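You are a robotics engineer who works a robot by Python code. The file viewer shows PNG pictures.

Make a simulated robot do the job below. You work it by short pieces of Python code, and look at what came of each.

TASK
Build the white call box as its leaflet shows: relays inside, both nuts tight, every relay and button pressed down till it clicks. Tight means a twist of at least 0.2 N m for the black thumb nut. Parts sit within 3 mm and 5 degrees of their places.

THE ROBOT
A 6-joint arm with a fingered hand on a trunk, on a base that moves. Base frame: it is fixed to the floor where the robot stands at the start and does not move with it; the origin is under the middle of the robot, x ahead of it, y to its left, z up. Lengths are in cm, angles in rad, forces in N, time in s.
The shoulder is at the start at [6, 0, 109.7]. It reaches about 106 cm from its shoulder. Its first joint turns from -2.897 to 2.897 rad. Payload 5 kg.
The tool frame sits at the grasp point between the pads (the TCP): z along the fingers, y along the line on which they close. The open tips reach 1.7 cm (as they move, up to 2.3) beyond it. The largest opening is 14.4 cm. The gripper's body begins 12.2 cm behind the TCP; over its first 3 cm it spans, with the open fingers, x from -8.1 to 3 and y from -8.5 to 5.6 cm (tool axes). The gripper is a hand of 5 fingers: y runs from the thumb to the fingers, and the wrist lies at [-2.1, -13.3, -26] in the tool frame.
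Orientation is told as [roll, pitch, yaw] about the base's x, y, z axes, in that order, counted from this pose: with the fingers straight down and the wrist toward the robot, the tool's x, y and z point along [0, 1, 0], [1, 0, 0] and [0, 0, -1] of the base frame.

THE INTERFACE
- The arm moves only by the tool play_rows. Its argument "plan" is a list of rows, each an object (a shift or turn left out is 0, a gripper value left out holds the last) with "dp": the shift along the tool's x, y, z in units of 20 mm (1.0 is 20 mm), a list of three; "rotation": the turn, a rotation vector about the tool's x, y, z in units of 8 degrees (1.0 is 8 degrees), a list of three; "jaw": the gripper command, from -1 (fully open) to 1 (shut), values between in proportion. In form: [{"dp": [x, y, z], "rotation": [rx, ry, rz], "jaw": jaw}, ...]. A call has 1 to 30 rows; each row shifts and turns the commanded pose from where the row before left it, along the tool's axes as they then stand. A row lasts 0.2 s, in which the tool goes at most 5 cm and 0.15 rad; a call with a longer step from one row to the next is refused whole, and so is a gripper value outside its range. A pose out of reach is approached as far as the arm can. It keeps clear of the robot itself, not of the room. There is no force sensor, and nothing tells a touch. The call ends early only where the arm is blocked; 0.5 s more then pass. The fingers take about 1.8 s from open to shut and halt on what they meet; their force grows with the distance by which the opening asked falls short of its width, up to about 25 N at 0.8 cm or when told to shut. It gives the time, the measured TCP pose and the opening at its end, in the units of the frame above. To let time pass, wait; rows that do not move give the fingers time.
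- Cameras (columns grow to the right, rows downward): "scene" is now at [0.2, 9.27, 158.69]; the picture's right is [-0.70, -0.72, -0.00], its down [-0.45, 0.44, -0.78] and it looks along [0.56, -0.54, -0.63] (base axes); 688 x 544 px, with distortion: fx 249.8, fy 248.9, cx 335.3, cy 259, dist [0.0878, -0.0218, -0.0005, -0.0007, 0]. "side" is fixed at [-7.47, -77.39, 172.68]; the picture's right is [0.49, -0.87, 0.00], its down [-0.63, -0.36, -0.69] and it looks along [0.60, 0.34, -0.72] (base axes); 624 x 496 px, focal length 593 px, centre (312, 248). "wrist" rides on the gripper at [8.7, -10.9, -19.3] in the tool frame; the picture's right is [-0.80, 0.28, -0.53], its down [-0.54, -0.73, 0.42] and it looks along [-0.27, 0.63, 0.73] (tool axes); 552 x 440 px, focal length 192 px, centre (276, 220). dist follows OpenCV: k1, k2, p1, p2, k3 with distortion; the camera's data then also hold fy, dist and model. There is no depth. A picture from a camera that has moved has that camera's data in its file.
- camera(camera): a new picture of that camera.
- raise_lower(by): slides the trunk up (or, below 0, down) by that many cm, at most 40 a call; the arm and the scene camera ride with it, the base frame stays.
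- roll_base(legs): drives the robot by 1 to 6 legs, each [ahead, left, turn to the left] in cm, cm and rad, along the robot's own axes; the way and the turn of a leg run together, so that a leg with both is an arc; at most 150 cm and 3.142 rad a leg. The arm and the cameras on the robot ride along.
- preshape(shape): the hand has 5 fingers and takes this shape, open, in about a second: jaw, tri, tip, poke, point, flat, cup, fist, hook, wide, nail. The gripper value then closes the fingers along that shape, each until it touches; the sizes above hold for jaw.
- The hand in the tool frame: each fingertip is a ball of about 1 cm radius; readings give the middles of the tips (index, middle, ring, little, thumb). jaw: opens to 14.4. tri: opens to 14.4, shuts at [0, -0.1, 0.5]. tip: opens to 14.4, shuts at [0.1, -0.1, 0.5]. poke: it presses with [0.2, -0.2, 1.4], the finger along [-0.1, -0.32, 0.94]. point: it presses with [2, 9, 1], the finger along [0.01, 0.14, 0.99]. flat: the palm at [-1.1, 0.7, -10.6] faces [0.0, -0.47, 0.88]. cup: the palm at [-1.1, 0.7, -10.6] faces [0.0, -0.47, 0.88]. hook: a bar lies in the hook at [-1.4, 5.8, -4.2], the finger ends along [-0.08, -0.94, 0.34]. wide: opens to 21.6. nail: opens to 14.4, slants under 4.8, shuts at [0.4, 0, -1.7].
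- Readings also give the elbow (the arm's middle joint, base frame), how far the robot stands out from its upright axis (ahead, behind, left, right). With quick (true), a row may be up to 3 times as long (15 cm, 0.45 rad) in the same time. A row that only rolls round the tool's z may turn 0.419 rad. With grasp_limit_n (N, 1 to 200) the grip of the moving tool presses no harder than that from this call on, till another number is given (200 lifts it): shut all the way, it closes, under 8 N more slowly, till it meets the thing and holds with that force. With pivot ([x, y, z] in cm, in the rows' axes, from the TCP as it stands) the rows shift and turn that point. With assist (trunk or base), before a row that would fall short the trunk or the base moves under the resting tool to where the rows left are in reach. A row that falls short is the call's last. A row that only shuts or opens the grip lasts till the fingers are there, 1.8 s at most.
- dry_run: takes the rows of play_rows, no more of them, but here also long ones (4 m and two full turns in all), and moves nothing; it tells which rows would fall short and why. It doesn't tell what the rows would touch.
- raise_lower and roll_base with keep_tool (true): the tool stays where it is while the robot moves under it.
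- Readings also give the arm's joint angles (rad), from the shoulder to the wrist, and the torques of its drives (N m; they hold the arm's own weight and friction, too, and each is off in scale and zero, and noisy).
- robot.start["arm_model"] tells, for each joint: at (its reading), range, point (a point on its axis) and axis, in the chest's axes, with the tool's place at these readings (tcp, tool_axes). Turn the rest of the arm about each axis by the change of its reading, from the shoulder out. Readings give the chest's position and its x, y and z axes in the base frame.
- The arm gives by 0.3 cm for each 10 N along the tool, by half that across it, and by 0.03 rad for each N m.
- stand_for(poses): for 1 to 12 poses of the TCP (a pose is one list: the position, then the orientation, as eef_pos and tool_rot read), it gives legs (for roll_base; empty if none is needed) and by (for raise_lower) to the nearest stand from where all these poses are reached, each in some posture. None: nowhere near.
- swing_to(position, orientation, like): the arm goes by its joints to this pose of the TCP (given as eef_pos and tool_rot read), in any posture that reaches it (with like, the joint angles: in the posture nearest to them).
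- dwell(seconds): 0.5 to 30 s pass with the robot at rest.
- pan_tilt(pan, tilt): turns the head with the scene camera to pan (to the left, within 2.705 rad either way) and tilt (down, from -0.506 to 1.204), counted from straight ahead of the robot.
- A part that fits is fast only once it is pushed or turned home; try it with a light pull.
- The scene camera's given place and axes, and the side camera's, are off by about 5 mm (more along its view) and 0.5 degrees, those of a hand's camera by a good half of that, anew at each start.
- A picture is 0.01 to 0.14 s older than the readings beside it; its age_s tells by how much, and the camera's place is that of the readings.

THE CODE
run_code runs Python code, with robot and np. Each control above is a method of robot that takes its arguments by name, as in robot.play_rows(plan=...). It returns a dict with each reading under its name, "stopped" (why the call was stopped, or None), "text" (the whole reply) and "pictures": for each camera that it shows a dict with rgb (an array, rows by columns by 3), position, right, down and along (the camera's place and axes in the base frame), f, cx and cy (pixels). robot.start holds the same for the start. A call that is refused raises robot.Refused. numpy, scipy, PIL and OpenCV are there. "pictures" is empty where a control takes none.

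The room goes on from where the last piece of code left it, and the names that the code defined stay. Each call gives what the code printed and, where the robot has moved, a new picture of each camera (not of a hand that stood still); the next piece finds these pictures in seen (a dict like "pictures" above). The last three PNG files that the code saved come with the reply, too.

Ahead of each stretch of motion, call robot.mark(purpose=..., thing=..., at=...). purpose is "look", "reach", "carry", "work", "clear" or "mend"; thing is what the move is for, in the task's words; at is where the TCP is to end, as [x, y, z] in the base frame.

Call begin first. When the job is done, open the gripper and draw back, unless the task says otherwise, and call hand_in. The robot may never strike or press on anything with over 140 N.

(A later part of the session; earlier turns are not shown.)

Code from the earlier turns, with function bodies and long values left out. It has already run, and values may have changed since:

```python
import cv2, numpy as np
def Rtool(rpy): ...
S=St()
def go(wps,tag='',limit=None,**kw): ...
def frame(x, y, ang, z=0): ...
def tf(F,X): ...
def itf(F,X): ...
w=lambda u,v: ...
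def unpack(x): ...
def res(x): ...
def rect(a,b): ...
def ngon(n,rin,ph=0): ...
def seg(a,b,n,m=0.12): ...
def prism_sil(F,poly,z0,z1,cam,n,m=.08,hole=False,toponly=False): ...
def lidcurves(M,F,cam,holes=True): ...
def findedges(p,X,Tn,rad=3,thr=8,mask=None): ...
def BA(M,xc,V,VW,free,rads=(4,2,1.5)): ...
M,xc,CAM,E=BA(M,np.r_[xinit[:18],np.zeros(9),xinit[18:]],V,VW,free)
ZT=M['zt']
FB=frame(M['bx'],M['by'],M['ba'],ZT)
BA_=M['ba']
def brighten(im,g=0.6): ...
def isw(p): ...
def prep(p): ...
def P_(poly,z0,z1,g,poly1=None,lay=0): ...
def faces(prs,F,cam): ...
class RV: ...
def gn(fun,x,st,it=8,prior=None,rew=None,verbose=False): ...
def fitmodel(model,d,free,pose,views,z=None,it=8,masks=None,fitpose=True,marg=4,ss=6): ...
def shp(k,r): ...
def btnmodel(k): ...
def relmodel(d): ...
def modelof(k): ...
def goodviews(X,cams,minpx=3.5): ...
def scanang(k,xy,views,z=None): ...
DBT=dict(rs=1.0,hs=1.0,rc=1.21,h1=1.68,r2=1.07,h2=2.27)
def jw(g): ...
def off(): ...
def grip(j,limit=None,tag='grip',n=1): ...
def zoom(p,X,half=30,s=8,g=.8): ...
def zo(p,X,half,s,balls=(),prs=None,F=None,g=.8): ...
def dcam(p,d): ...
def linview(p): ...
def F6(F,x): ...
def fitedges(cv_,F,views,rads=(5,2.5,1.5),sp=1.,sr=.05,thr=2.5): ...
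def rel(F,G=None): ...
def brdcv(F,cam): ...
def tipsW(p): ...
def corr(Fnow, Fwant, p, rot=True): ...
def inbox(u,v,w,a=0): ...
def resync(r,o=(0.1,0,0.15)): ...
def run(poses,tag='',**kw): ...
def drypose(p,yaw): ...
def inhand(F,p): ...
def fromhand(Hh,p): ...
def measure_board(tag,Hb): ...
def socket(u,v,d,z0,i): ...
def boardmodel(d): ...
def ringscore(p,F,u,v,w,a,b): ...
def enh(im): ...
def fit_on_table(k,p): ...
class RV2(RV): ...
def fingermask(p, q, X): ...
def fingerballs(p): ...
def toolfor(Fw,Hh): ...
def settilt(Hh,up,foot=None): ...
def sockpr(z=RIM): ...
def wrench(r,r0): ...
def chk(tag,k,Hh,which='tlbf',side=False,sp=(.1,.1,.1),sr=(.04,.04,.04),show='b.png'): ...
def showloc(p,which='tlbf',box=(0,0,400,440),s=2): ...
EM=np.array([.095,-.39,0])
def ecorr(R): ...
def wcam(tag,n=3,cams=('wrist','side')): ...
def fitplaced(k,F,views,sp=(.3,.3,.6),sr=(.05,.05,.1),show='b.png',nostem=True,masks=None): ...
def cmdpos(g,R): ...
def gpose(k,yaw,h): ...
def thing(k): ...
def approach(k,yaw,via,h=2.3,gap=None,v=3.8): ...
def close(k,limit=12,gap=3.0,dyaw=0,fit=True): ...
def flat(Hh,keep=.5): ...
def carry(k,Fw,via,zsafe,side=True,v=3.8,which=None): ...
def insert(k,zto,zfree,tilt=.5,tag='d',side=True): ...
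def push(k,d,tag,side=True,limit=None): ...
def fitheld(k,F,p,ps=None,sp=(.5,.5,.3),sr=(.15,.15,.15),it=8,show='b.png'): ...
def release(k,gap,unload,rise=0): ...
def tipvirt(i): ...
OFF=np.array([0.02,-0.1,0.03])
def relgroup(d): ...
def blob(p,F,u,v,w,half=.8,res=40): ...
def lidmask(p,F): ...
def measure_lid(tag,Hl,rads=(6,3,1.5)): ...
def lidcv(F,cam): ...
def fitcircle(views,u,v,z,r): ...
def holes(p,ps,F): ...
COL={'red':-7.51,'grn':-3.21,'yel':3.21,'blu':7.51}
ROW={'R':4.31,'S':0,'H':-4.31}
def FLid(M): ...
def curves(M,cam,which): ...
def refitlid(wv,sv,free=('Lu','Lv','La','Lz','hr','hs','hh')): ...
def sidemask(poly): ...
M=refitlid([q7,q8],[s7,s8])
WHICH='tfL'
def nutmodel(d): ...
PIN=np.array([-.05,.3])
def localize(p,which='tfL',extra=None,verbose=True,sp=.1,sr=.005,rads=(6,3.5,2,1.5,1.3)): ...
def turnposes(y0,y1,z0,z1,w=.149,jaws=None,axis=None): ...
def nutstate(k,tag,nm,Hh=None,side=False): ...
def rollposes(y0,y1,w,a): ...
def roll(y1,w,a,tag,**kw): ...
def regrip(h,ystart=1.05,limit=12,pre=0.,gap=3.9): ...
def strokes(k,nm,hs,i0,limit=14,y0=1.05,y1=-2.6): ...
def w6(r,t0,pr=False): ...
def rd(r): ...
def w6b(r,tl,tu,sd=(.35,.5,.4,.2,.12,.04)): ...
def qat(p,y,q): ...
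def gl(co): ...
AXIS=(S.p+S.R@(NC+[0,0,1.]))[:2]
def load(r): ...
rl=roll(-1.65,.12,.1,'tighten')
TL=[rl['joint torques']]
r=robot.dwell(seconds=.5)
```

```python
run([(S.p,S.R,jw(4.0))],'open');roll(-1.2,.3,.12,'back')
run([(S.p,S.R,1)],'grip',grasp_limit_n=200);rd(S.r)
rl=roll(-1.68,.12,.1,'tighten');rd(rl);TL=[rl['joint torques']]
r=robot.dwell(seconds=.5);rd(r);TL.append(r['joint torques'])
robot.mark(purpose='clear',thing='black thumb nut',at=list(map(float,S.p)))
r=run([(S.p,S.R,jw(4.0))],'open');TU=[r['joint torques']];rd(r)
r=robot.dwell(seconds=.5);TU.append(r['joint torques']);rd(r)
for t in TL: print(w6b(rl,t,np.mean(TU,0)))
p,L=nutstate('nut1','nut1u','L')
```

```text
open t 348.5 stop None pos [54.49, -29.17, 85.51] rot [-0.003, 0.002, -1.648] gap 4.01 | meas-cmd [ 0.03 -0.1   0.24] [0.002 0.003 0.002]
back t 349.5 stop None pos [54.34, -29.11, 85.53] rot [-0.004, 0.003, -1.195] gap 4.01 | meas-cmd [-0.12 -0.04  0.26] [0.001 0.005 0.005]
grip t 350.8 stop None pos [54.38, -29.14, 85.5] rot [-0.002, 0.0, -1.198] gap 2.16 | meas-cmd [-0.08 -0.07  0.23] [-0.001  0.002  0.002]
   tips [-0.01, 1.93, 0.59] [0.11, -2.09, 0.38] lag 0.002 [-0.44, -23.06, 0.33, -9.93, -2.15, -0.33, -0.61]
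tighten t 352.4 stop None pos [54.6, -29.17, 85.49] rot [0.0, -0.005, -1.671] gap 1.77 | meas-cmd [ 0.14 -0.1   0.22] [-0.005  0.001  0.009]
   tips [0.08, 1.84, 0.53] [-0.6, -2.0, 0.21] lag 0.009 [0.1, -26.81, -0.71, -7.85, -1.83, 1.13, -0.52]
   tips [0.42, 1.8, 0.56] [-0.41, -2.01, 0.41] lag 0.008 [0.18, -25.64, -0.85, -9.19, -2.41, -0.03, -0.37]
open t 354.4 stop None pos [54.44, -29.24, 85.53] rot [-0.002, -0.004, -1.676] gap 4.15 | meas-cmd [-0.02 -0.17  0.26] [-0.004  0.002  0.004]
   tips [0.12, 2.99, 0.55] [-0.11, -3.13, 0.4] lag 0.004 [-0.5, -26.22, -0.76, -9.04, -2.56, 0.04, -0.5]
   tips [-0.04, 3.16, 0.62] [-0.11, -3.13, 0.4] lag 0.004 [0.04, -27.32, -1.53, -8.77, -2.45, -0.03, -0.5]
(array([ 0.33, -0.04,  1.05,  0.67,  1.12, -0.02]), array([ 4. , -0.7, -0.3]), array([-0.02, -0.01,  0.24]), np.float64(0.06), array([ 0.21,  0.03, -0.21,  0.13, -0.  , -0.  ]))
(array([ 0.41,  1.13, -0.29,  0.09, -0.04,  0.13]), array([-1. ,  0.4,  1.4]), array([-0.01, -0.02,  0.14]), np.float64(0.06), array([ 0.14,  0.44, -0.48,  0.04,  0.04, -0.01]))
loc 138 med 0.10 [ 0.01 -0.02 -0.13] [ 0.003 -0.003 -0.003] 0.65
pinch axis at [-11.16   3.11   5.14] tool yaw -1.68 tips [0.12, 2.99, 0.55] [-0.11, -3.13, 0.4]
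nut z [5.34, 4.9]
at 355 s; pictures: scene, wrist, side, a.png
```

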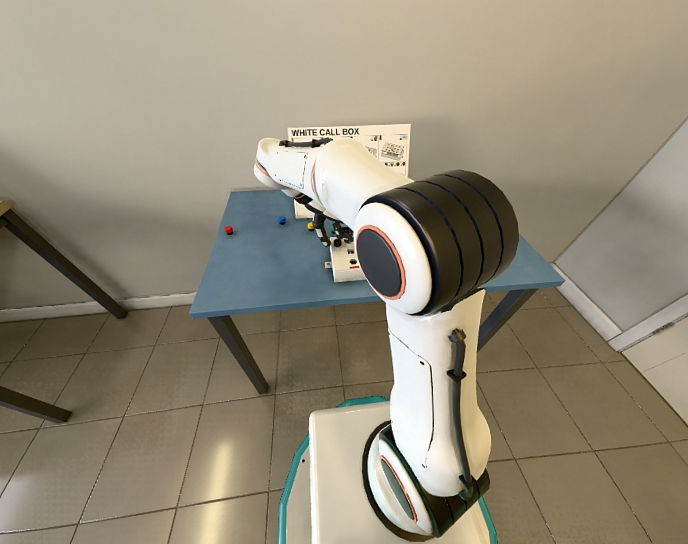

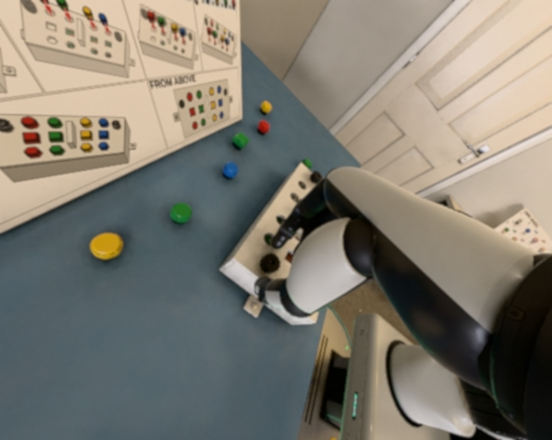

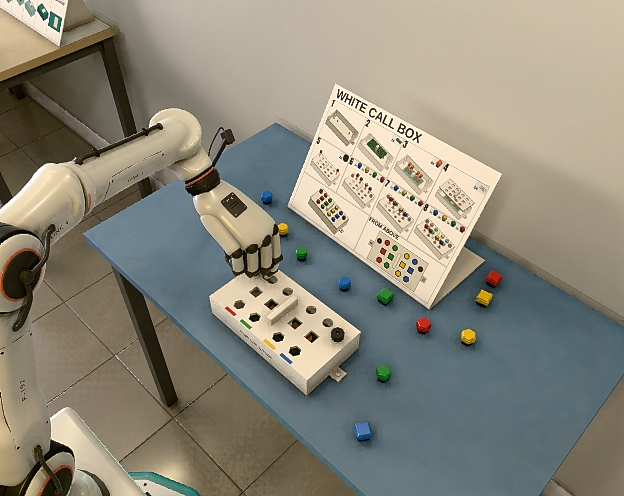

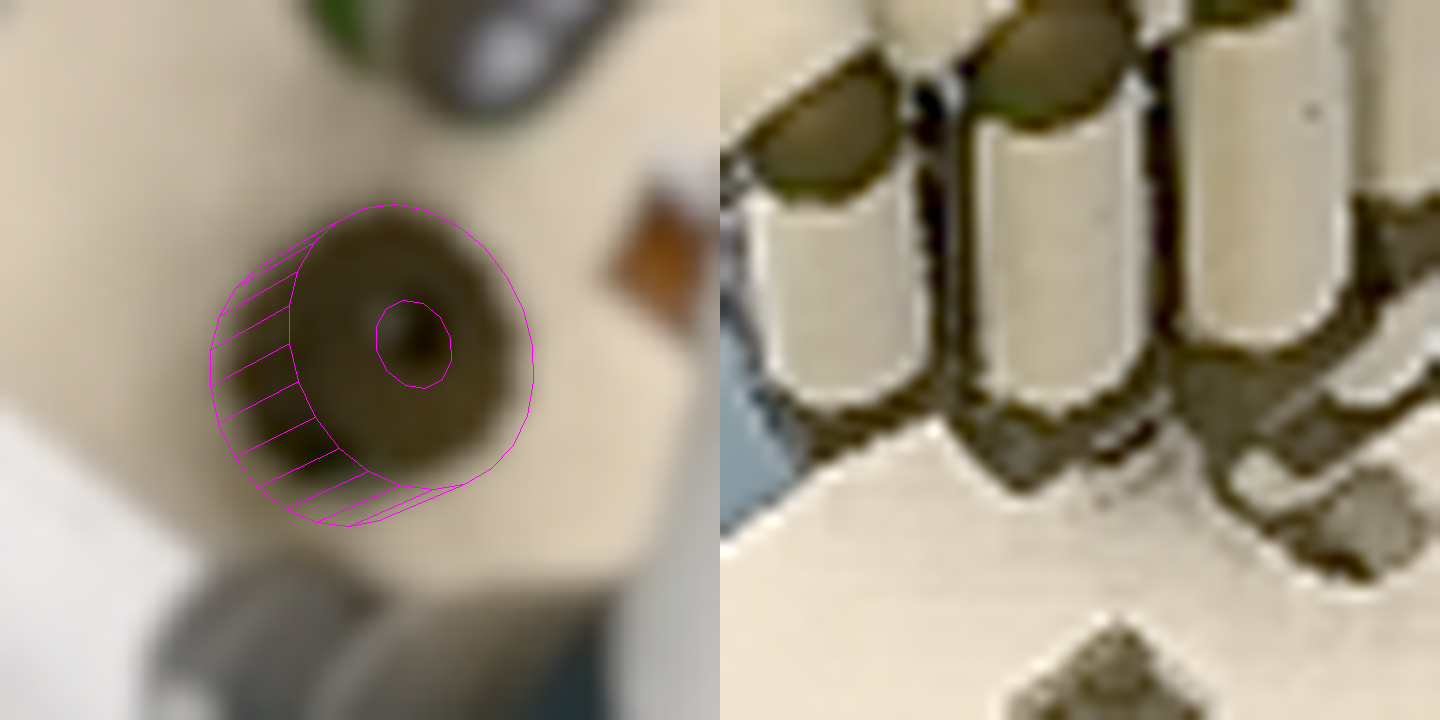

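```python
robot.mark(purpose='reach',thing='black thumb nut',at=[float(AXIS[0]),float(AXIS[1]),85.5])
go([(S.p+[0,0,2.2],None),(S.p+[0,0,3.6],-0.9)],v=3,w=.149,blend=1,tag='up');S.yaw=-.9
r=robot.preshape(shape='tri');print(r['fingertips']);S.jaw=-1
r=run([(S.p,S.R,jw(4.2))],'pre');print(r['fingertips'])
```

```text
up t 356.9 stop None pos [54.39, -29.14, 89.18] rot [-0.003, -0.002, -0.898] gap 4.08 | meas-cmd [-0.07 -0.07  0.31] [-0.003  0.001  0.002]
[[1.18, 8.01, 0.45], [-1.27, 7.33, 0.57], [-3.55, -1.11, -7.9], [-5.12, -1.17, -8.74], [-0.01, -8.06, 0.44]]
pre t 360.1 stop None pos [54.38, -29.16, 89.15] rot [-0.001, -0.005, -0.902] gap 4.16 | meas-cmd [-0.08 -0.09  0.28] [-0.005 -0.002 -0.002]
[[1.25, 3.15, 0.59], [-1.13, 3.07, 0.56], [-3.59, -0.94, -7.76], [-5.18, -1.22, -8.78], [0.03, -3.18, 0.29]]
at 360 s; pictures: scene, wrist, side
```

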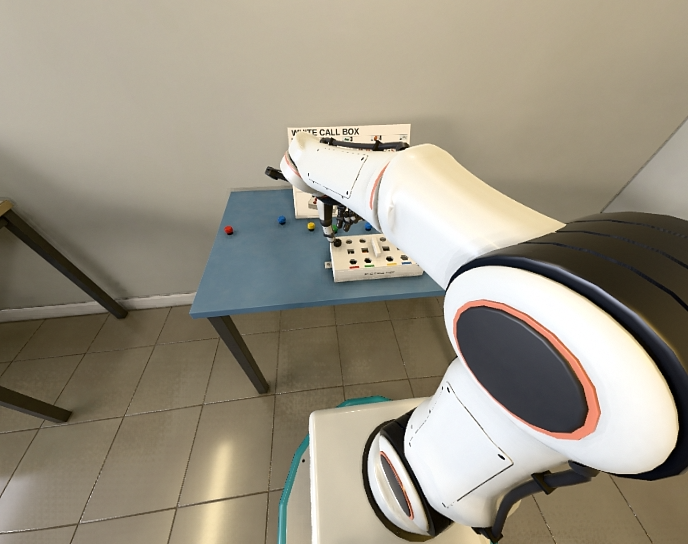

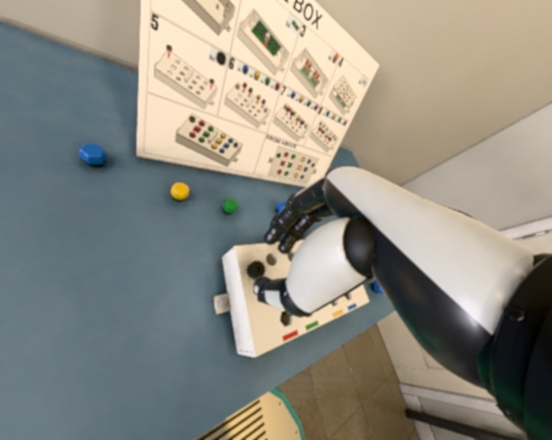

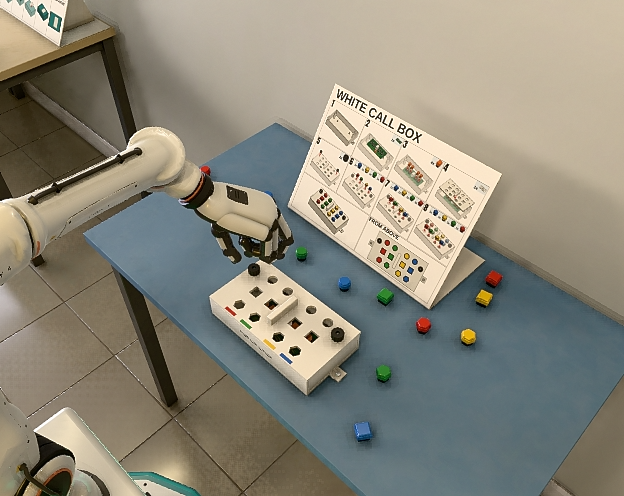

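```python
go([(np.r_[AXIS,85.3],None)],v=3,tag='down');print(S.r['fingertips'])
robot.mark(purpose='work',thing='black thumb nut',at=list(map(float,S.p)))
r=run([(S.p,S.R,1)],'grip',grasp_limit_n=200);print(r['fingertips'],r['joint torques'])
rl=roll(-1.6,.12,.1,'tighten');rd(rl);print(rl['fingertips']);TL=[rl['joint torques']]
r=robot.dwell(seconds=.5);rd(r);TL.append(r['joint torques'])
for t in TL: print(w6b(rl,t,np.mean(TU,0)))
```

```text
down t 361.3 stop None pos [54.52, -29.14, 85.48] rot [-0.001, -0.005, -0.902] gap 4.16 | meas-cmd [ 0.06 -0.07  0.18] [-0.005 -0.002 -0.002]
[[1.25, 3.15, 0.59], [-1.13, 3.07, 0.56], [-3.59, -0.94, -7.76], [-5.18, -1.22, -8.78], [0.03, -3.18, 0.29]]
grip t 363.2 stop None pos [54.5, -29.1, 85.46] rot [-0.001, -0.005, -0.902] gap 1.44 | meas-cmd [ 0.04 -0.03  0.16] [-0.005 -0.002 -0.002]
[[1.26, 1.38, 0.61], [-1.33, 1.53, 0.53], [-3.47, -1.0, -8.43], [-5.08, -0.89, -9.36], [0.0, -2.15, 0.41]] [0.49, -21.86, -1.49, -9.83, -2.27, -0.88, -0.49]
tighten t 365.1 stop None pos [54.73, -28.94, 85.59] rot [0.002, -0.008, -1.59] gap 1.17 | meas-cmd [0.27 0.13 0.29] [-0.008 -0.002  0.01 ]
   tips [1.34, 1.02, 0.43] [-0.6, -1.89, 0.33] lag 0.010 [2.21, -26.68, -0.37, -8.0, -2.32, 1.61, -0.48]
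[[1.34, 1.02, 0.43], [-1.07, 1.84, 0.61], [-3.65, -0.58, -9.24], [-5.12, -0.76, -10.0], [-0.6, -1.89, 0.33]]
   tips [1.19, 1.14, 0.48] [-0.29, -2.0, 0.36] lag 0.011 [2.47, -27.05, -0.44, -7.52, -2.12, 1.52, -0.51]
(array([2.44, 0.09, 0.9 , 0.19, 1.61, 0.02]), array([ 5.9,  2.4, -1.2]), array([-0.04, -0.03,  0.36]), np.float64(0.06), array([ 0.47,  0.55, -0.86,  0.25,  0.04, -0.02]))
(array([ 2.7 , -0.28,  1.38,  0.38,  1.52, -0.01]), array([ 5.9,  2.6, -0.8]), array([-0.07, -0.02,  0.32]), np.float64(0.06), array([ 0.67, -0.03, -0.57,  0.44, -0.03, -0.01]))
at 366 s; pictures: scene, wrist, side
```

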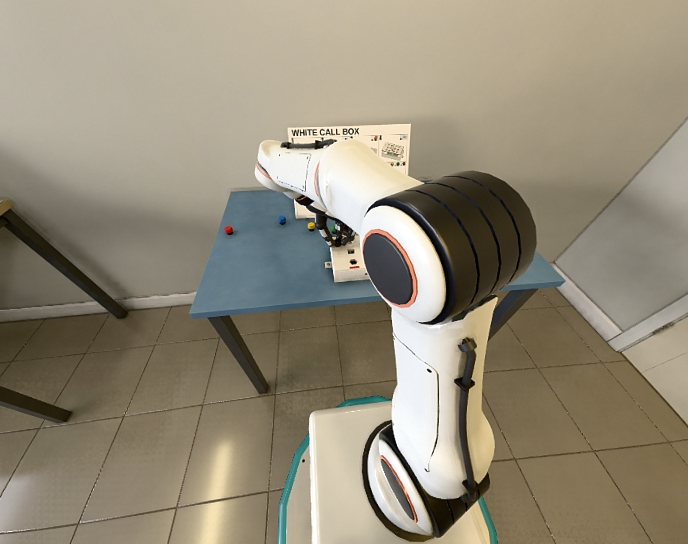

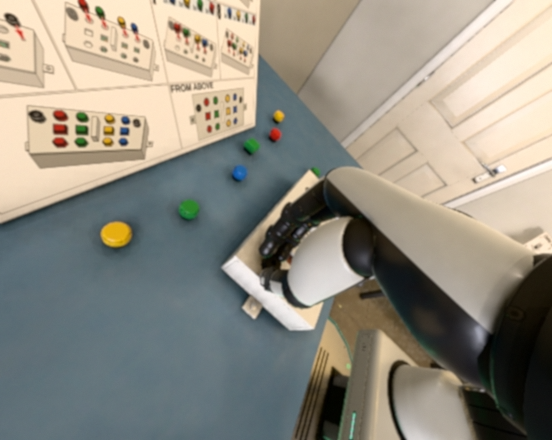

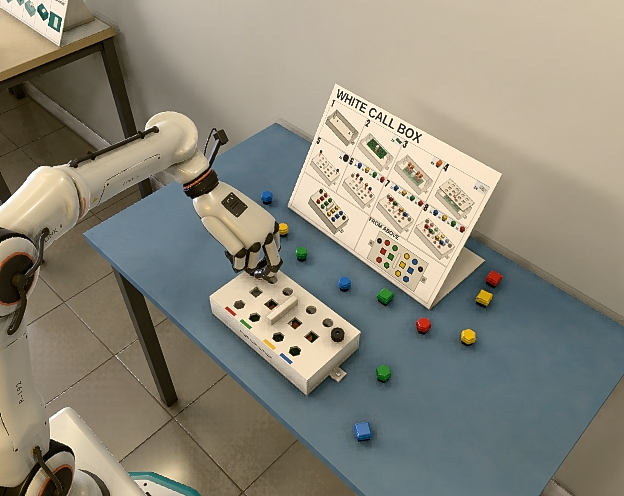

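```python
robot.mark(purpose='clear',thing='black thumb nut',at=list(map(float,S.p)))
r=run([(S.p,S.R,jw(4.2))],'open');TU=[r['joint torques']];rd(r)
for t in TL: print(w6b(rl,t,np.mean(TU,0)))
AXL=AXIS.copy();AXIS=np.array([48.697,-50.725])
robot.mark(purpose='reach',thing='black thumb nut',at=[*map(float,AXIS),85.3])
go([(S.p+[0,0,3.6],None),(np.r_[AXIS,89],-.9),(np.r_[AXIS,85.3],-.9)],v=3.8,w=.145,blend=1.8,tag='to right nut');S.yaw=-.9
p,L=nutstate('nut2','nut2z','R')
```

```text
open t 367.3 stop None pos [54.52, -29.06, 85.51] rot [-0.002, -0.003, -1.599] gap 4.3 | meas-cmd [0.06 0.01 0.21] [-0.003  0.002  0.001]
   tips [1.19, 3.05, 0.55] [0.02, -3.29, 0.46] lag 0.001 [0.07, -25.62, 0.24, -8.39, -2.46, -0.11, -0.46]
(array([ 2.14, -1.06,  0.39,  0.14,  1.72, -0.02]), array([ 6.7,  1.8, -3.3]), array([-0.04, -0.03,  0.34]), np.float64(0.06), array([ 0.48,  0.46, -0.8 ,  0.27,  0.03, -0.02]))
(array([ 2.4 , -1.43,  0.87,  0.34,  1.63, -0.05]), array([ 6.8,  2. , -2.9]), array([-0.07, -0.01,  0.3 ]), np.float64(0.06), array([ 0.68, -0.12, -0.5 ,  0.45, -0.03, -0.01]))
to right nut t 370.2 stop None pos [48.62, -50.83, 85.46] rot [-0.003, 0.0, -0.897] gap 4.31 | meas-cmd [-0.08 -0.1   0.16] [-0.002  0.002  0.003]
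loc 236 med 0.15 [ 0.05 -0.05 -0.01] [ 0.004 -0.001  0.001] 0.67
pinch axis at [11.33  2.97  5.26] tool yaw -0.90 tips [1.19, 3.05, 0.55] [0.02, -3.29, 0.46]
nut z [5.3, 5.38]
at 370 s; pictures: scene, wrist, side, a.png
```

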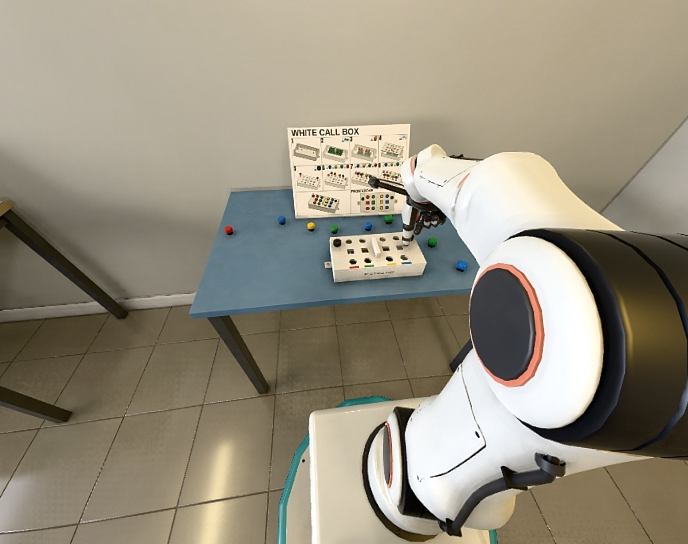

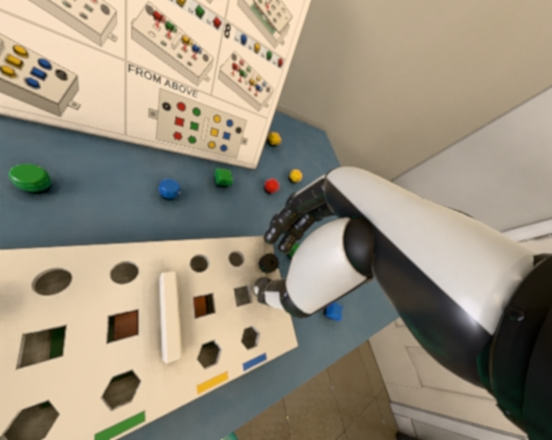

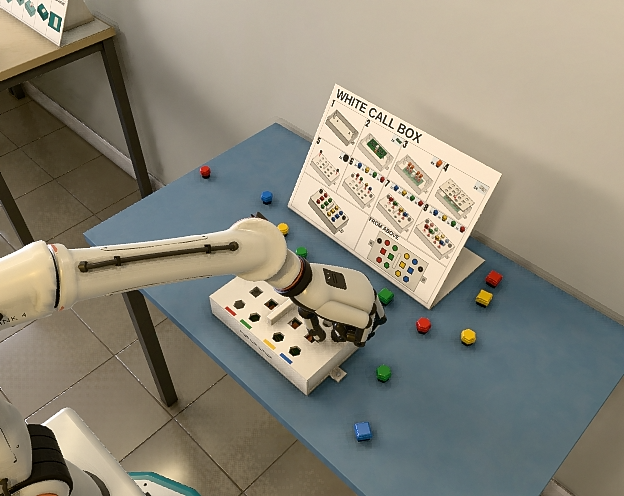

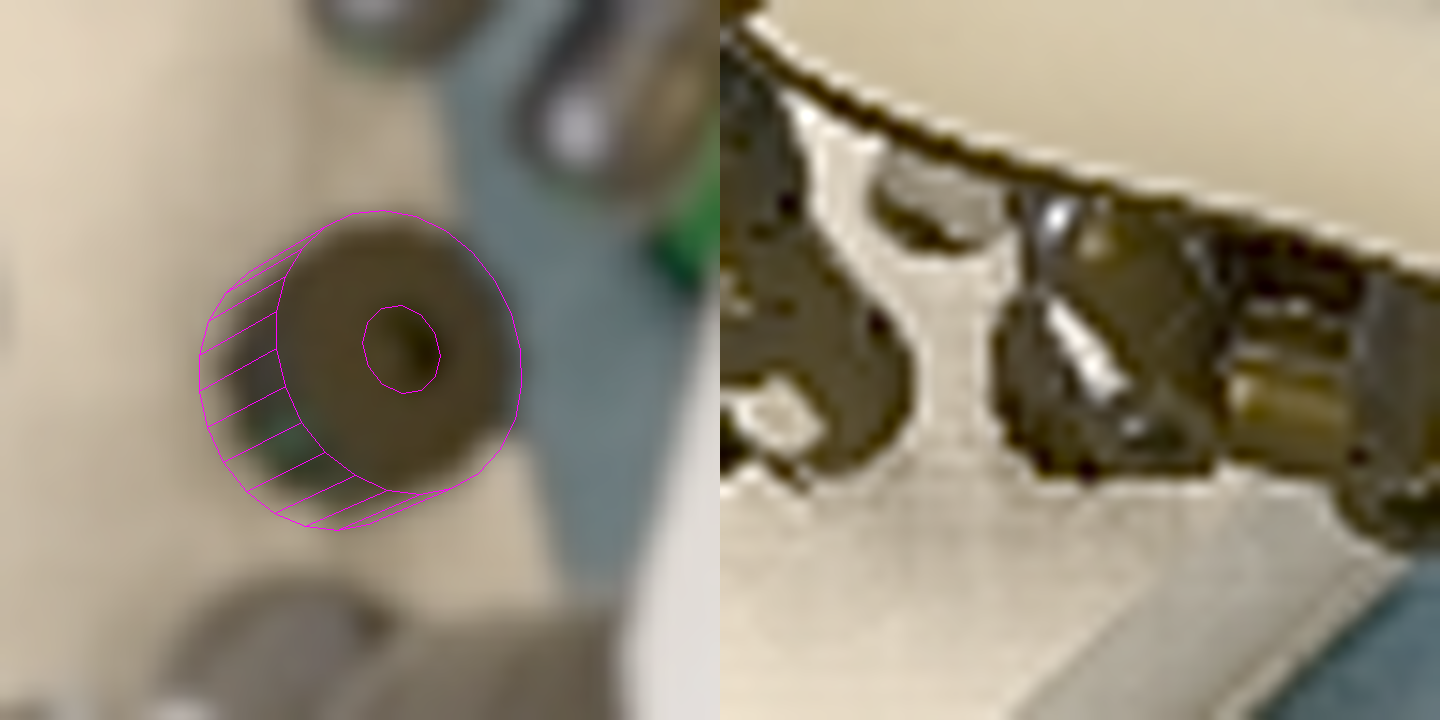

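```python
robot.mark(purpose='work',thing='black thumb nut',at=list(map(float,S.p)))
r=run([(S.p,S.R,1)],'grip',grasp_limit_n=200);print(r['fingertips'],r['joint torques'])
rl=roll(-1.6,.12,.1,'tighten');rd(rl);print(rl['fingertips']);TL=[rl['joint torques']]
robot.mark(purpose='clear',thing='black thumb nut',at=list(map(float,S.p)))
r=run([(S.p,S.R,jw(4.2))],'open');TU=[r['joint torques']];rd(r)
for t in TL: print(w6b(rl,t,np.mean(TU,0)))
print(DBT,PIN,OFF,EM)
```

```text
grip t 372.0 stop None pos [48.62, -50.79, 85.46] rot [-0.002, 0.002, -0.897] gap 1.67 | meas-cmd [-0.08 -0.06  0.16] [0.    0.003 0.003]
[[1.13, 1.64, 0.52], [-1.35, 1.65, 0.5], [-3.53, -0.98, -8.26], [-5.05, -1.04, -9.07], [-0.09, -2.1, 0.42]] [0.74, -21.09, -0.16, -10.57, -1.26, -1.52, -0.61]
tighten t 373.9 stop None pos [48.75, -50.79, 85.5] rot [0.001, -0.004, -1.592] gap 1.36 | meas-cmd [ 0.05 -0.06  0.2 ] [-0.004 -0.001  0.008]
   tips [1.18, 1.24, 0.47] [-0.67, -2.01, 0.36] lag 0.008 [1.91, -24.77, -1.05, -9.15, -3.0, 0.1, -0.35]
[[1.18, 1.24, 0.47], [-1.35, 1.65, 0.5], [-3.46, -0.74, -9.3], [-5.25, -0.84, -10.18], [-0.67, -2.01, 0.36]]
open t 375.6 stop None pos [48.66, -50.78, 85.53] rot [-0.001, -0.002, -1.599] gap 4.15 | meas-cmd [-0.04 -0.05  0.23] [-0.002  0.001  0.001]
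   tips [1.21, 3.08, 0.6] [-0.02, -3.25, 0.41] lag 0.001 [0.06, -24.43, -0.3, -9.82, -2.39, -0.38, -0.42]
(array([ 1.85, -0.34,  0.67, -0.61,  0.48,  0.07]), array([ 2.4,  2.3, -0.3]), array([0.01, 0.01, 0.17]), np.float64(0.06), array([-0.07, -0.19,  0.22, -0.05, -0.02,  0.  ]))
{'rs': 1.0, 'hs': 1.0, 'rc': 1.21, 'h1': 1.68, 'r2': 1.07, 'h2': 2.27} [-0.05  0.3 ] [ 0.02 -0.1   0.03] [ 0.095 -0.39   0.   ]
at 376 s; pictures: scene, wrist, side
```

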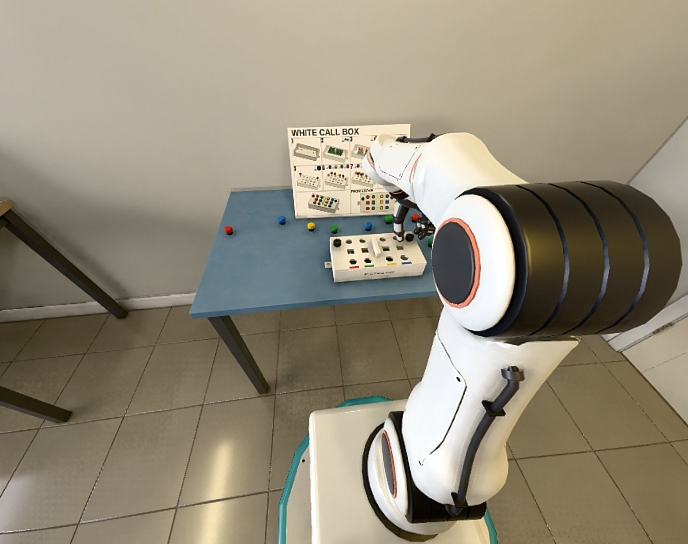

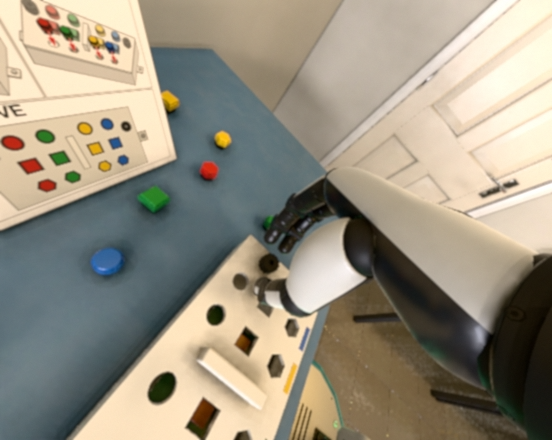

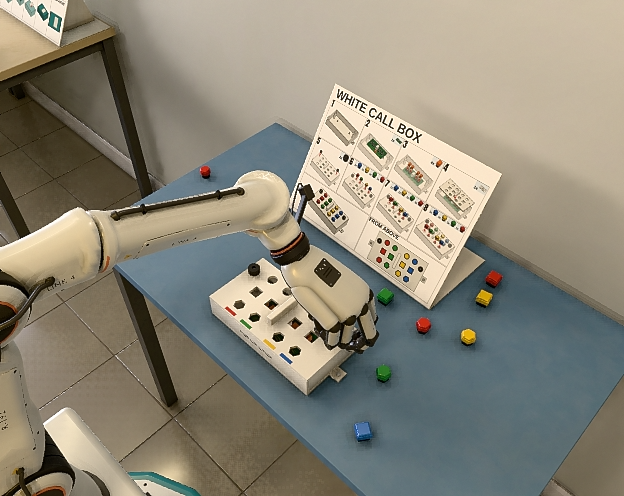

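```python
robot.mark(purpose='reach',thing=thing('bluR'),at=[64.1,-44.6,80.7])
go([(S.p+[0,0,3.4],None),(np.array([56,-47.3,89.2]),-.55)],v=3.8,w=.145,blend=1.8,tag='up')
r=robot.preshape(shape='tip');S.jaw=-1
L=approach('bluR',BA_,[(np.array([61.5,-45.2,88.2]),BA_)],h=2.45,gap=4.2)
```

```text
up t 378.9 stop None pos [55.97, -47.33, 89.38] rot [0.002, -0.003, -0.546] gap 4.18 | meas-cmd [-0.03 -0.03  0.18] [ 0.    -0.004  0.004]
to bluR t 382.5 stop None pos [63.74, -44.47, 81.01] rot [0.002, -0.001, -0.257] gap 4.23 | meas-cmd [-0.05 -0.08  0.36] [ 0.002 -0.001  0.001]
loc 137 med 0.12 [ 0.1   0.02 -0.12] [ 0.002 -0.002  0.002] 0.65
bluR pose [ 64.219 -44.66    0.017] was [ 64.107 -44.58    0.033] in tool [-0.2   0.49  2.75] dyaw -0.016 tool yaw -0.256
at 383 s; pictures: scene, wrist, side, a.png
```

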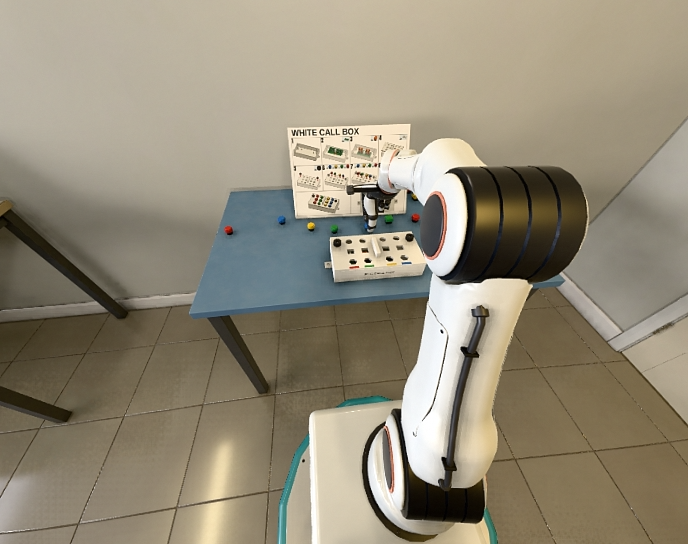

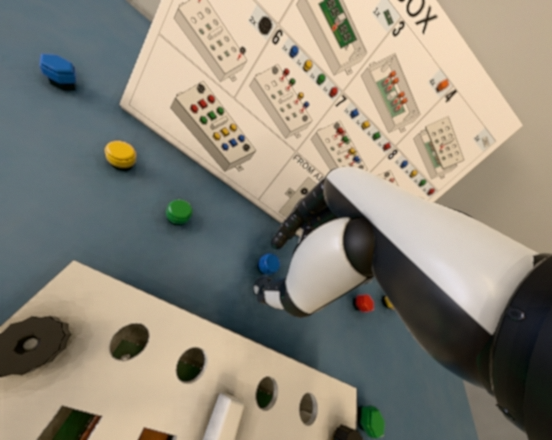

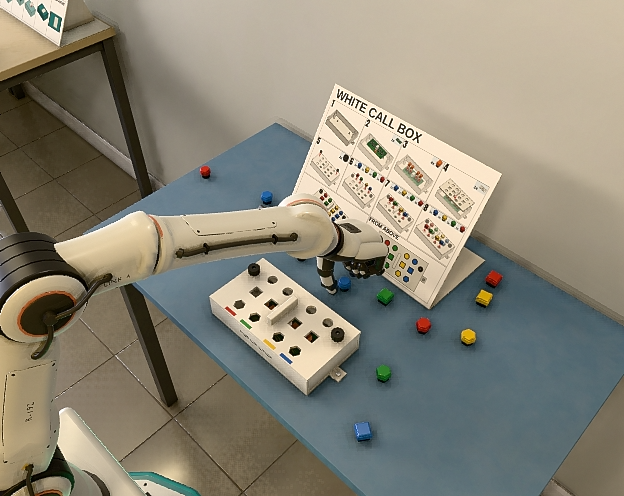

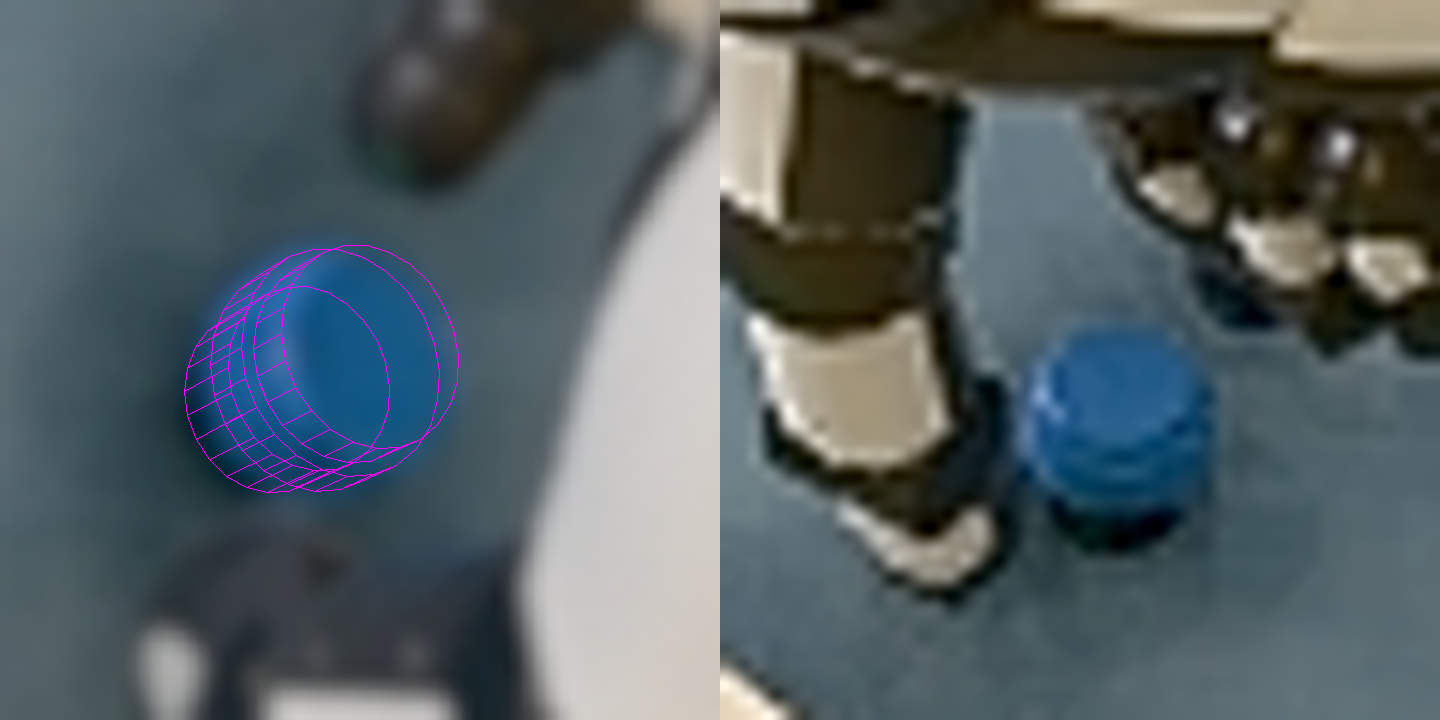

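```python
def usepose(xy,a=None):
    S.pose=np.array([xy[0],xy[1],S.pose[2] if a is None else a]);t,R=S.pa['tcp'];S.L=R.T@(np.r_[S.pose[:2],ZT]-t);print('in tool',S.L.round(2))
usepose((64.14,-44.60),BA_)
Hh=close('bluR',limit=12,gap=3.4)
```

```text
in tool [-0.17  0.4   2.75]
close t 384.6 stop None pos [63.91, -44.61, 80.63] rot [0.002, -0.001, -0.257] gap 2.19 | meas-cmd [ 0.05 -0.08  0.29] [ 0.002 -0.001  0.001]
[0.12, 1.9, 0.53] [0.06, -2.17, 0.45]
loc 132 med 0.14 [ 0.01 -0.06  0.06] [ 0.002 -0.004  0.002] 0.65
bluR held: foot in tool [-0.01  0.35  2.43] up in tool [-0.09   0.016 -0.996] rms 0.0130 views 1
 foot z 0.01
at 385 s; pictures: scene, wrist, side, b.png
```

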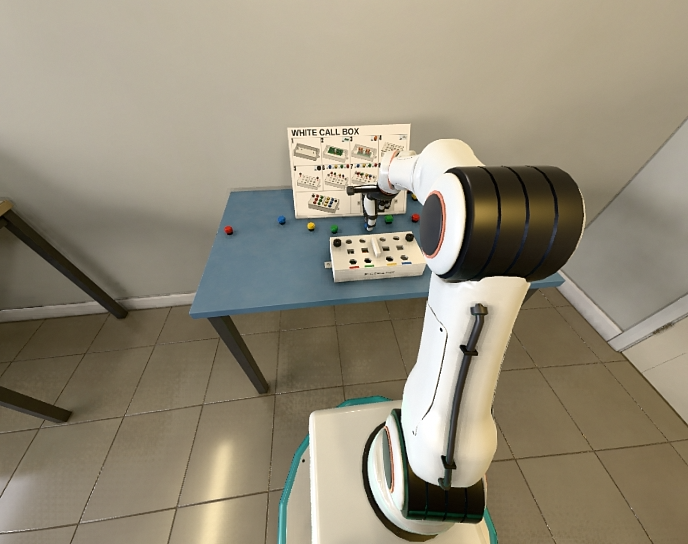

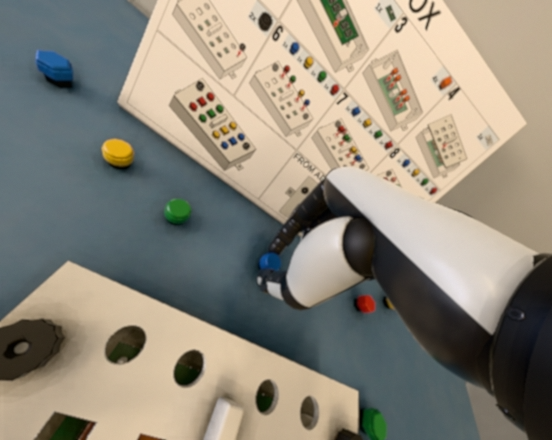

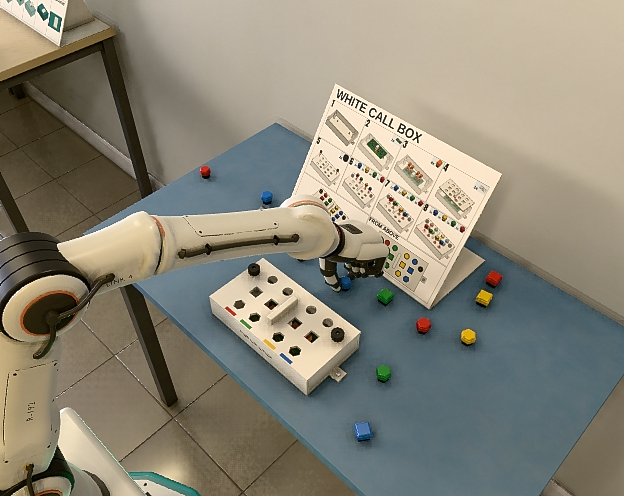

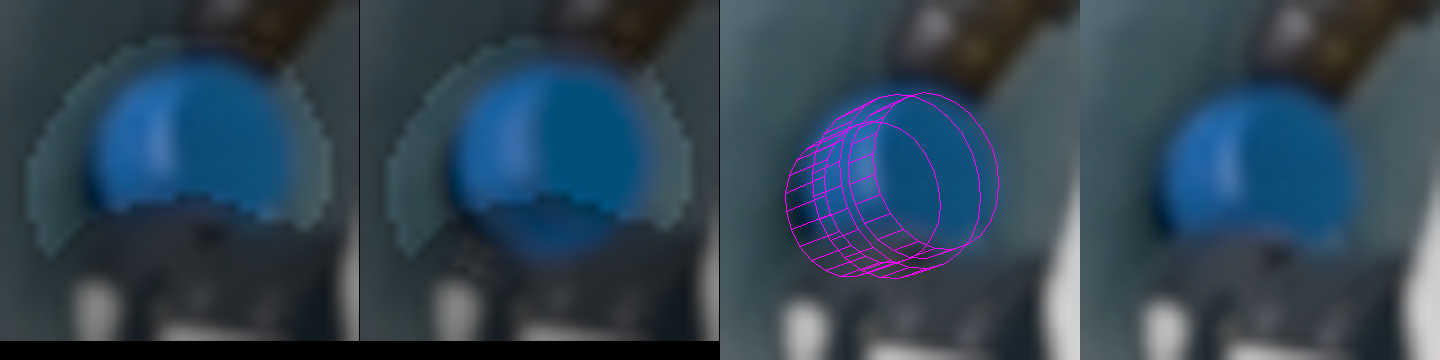

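```python
M2=refitlid([CAM[t] for t in ('nut2z','bluRa','nut1a','nut1c','nut1s5')],[],free=('Lu','Lv','La','Lz','hr','hs','hh'))
F,Hh=fitheld('bluR',frame(*S.pose,ZT),CAM['bluRb'],CAM['bluRb_s'],sp=(.3,.3,.05),sr=(.002,.002,.002));print(F[1])
```

```text
{'Lu': 0.117, 'Lv': 0.049, 'La': 0.001, 'Lz': 5.149, 'hr': 1.032, 'hs': 1.039, 'hh': 1.039} [-0.002 -0.024  0.024  0.     0.001  0.     0.001 -0.019  0.009  0.     0.     0.     0.    -0.024  0.013  0.     0.001  0.001 -0.008 -0.002  0.037 -0.
  0.001  0.    -0.012 -0.025  0.025  0.     0.     0.     0.672  0.22 ] [(233, 0.13), (137, 0.13), (126, 0.08), (238, 0.1), (198, 0.11)]
bluR held: foot in tool [-0.17  0.38  2.46] up in tool [ 0.003  0.003 -1.   ] rms 0.0142 views 2
[ 64.283 -44.737  78.204]
at 385 s; pictures: b.png
```

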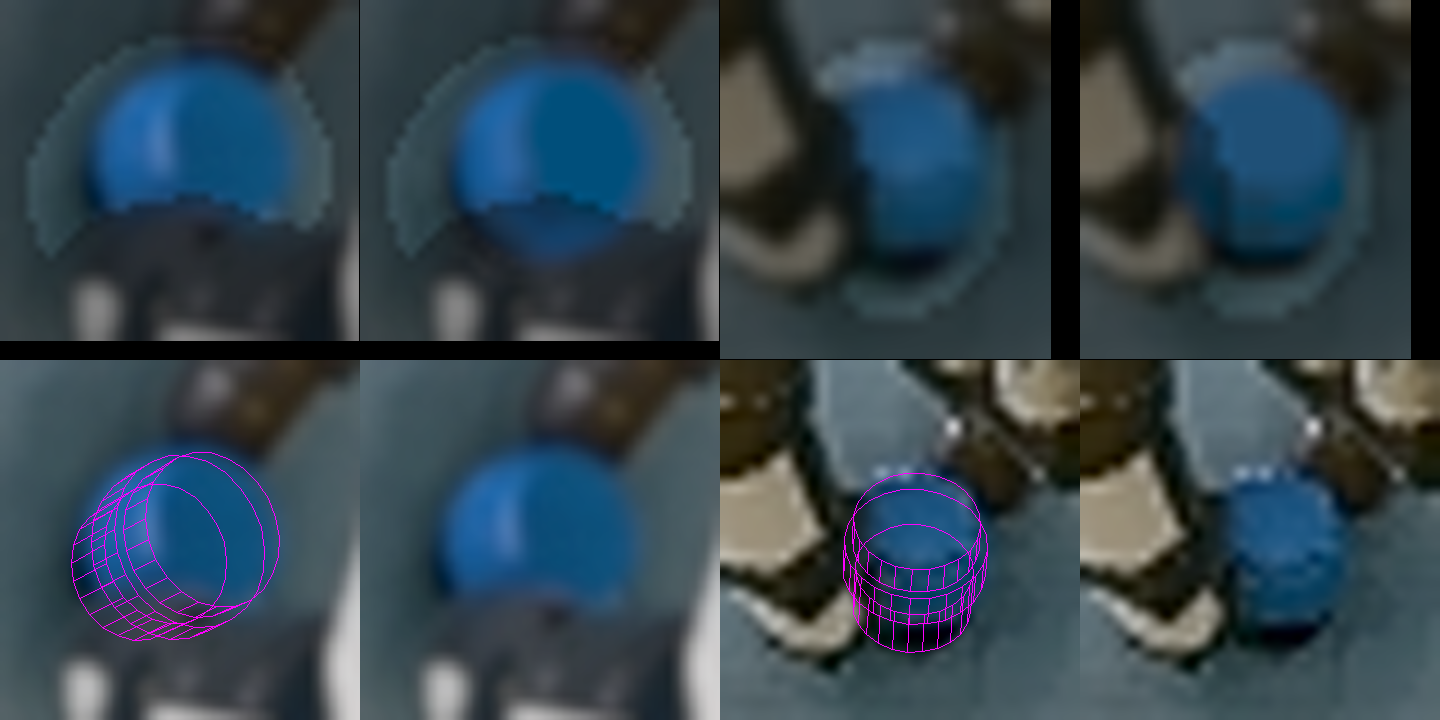

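```python
M['Lu']=.105;M['Lv']=.05;M['Lz']=5.13
def holeF(k,w,a=0):
    P_h=itf(FB,tf(FLid(M),[COL[k[:3]],ROW[k[-1]],0])[0])[0];return inbox(P_h[0],P_h[1],w,a)
def hover(k,via,zsafe=88.6,w=5.85,a=0,v=3.8,side=True):
    Fw=holeF(k,w,a);g,Rg=toolfor(Fw,S.H);c_=cmdpos(g,Rg)-[0,0,.2];robot.mark(purpose='carry',thing=thing(k),at=list(map(float,g)));S.bad=False
    go([(np.r_[S.p[:2],S.p[2]+4],None)]+list(via)+[(np.r_[c_[:2],zsafe],Rg),(c_,Rg)],v=v,w=.145,blend=3,tag='carry');print(S.r['fingertips'][0],S.r['fingertips'][4]);S.r0=S.r
    S.p1,S.F,S.H2=chk(k+'c',k,S.H,WHICH,side=side,sp=(.15,.15,.1),sr=(.01,.01,.06));S.Fw=Fw
    print(' error (u,v)',(FB[0].T@(S.F[1]-Fw[1]))[:2].round(2))
S.H=(Rtool([0,0,BA_]).T@frame(0,0,BA_)[0],np.array([-.13,.35,2.45]))
hover('bluR',[(np.array([62.5,-45,88.4]),None)])
```

```text
carry t 387.6 stop None pos [51.0, -47.4, 86.6] rot [-0.003, 0.003, -0.258] gap 2.19 | meas-cmd [ 0.08 -0.    0.3 ] [-0.002  0.004 -0.   ]
[0.12, 1.9, 0.53] [0.02, -2.08, 0.4]
loc 246 med 0.13 [ 0.04 -0.08  0.01] [-0.    -0.002  0.002] 0.67
bluR held: foot in tool [-0.14  0.33  2.46] up in tool [-0.008  0.002 -1.   ] rms 0.0173 views 2
 old [7.58 4.45 5.88] up [-0.003  0.002] yaw 0.002 
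 new [7.59 4.43 5.87] up [0.005 0.005] yaw -0.015
 error (u,v) [-0.02  0.06]
at 388 s; pictures: scene, wrist, side, b.png
```

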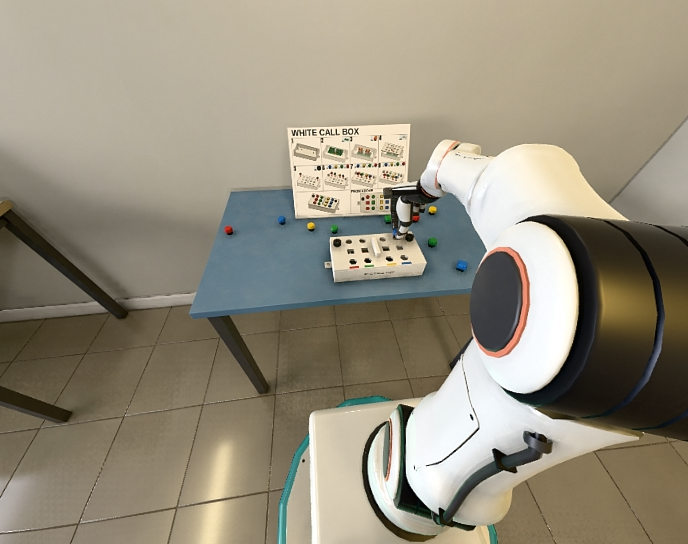

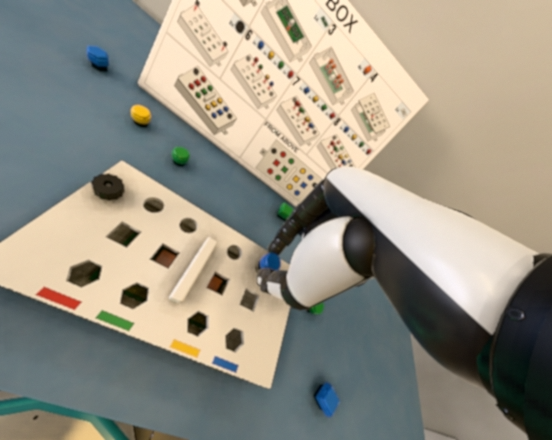

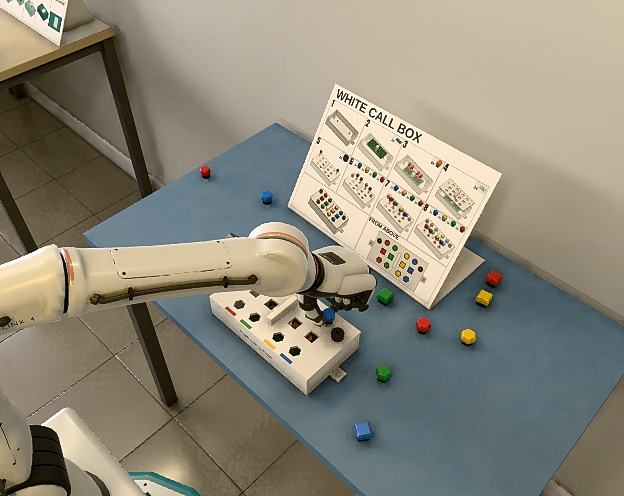

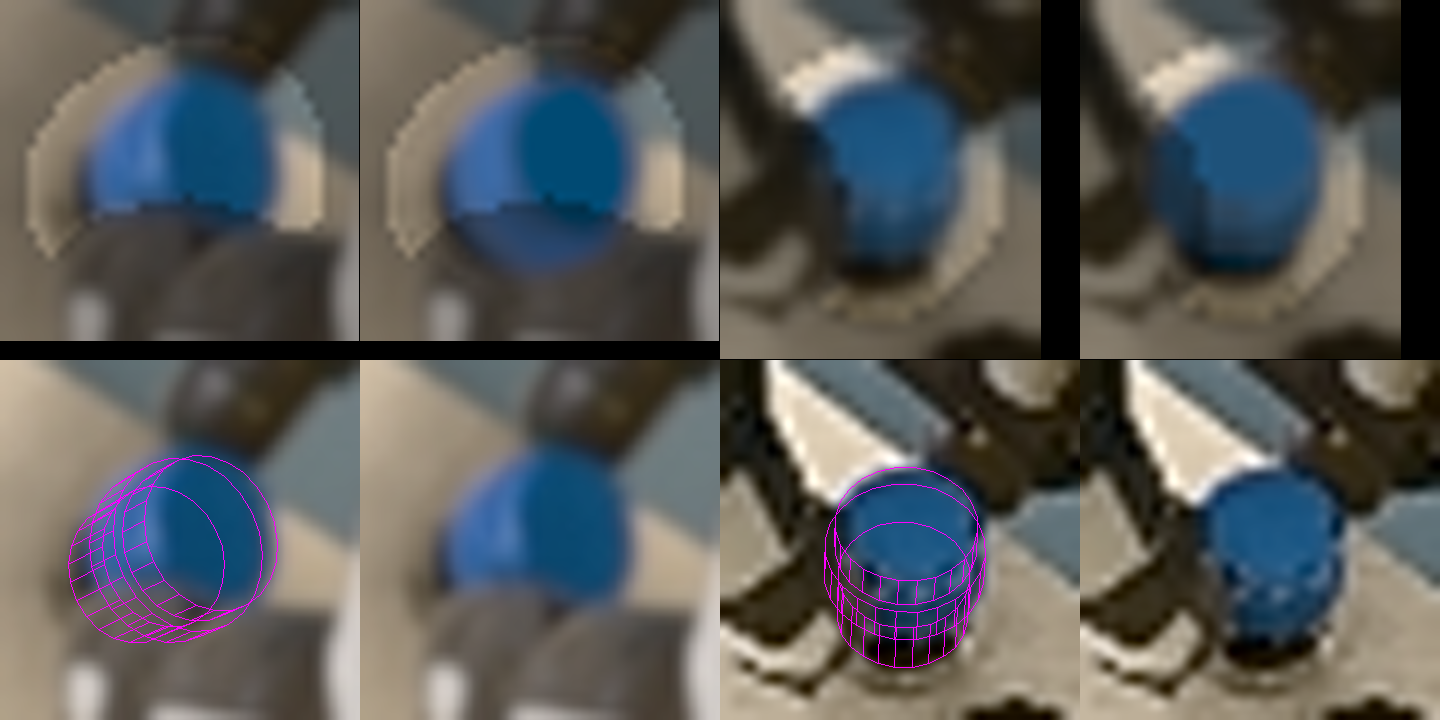

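```python
insert('bluR',4.7,5.5,tilt=0)
```

```text
insert t 389.2 stop None pos [50.8, -47.55, 85.39] rot [-0.005, 0.004, -0.255] gap 2.18 | meas-cmd [-0.06 -0.14  0.26] [-0.004  0.005  0.003]
F [ 1.7 -0.  -0.3] [0.09, 2.0, 0.45]
loc 253 med 0.14 [ 0.05 -0.01  0.06] [-0.001  0.     0.002] 0.67
bluR held: foot in tool [-0.07  0.34  2.4 ] up in tool [-0.052  0.029 -0.998] rms 0.0164 views 2
 old [7.55 4.28 4.75] up [0.005 0.005] yaw -0.015 
 new [7.48 4.3  4.81] up [0.049 0.032] yaw -0.027
at 389 s; pictures: scene, wrist, side, b.png
```

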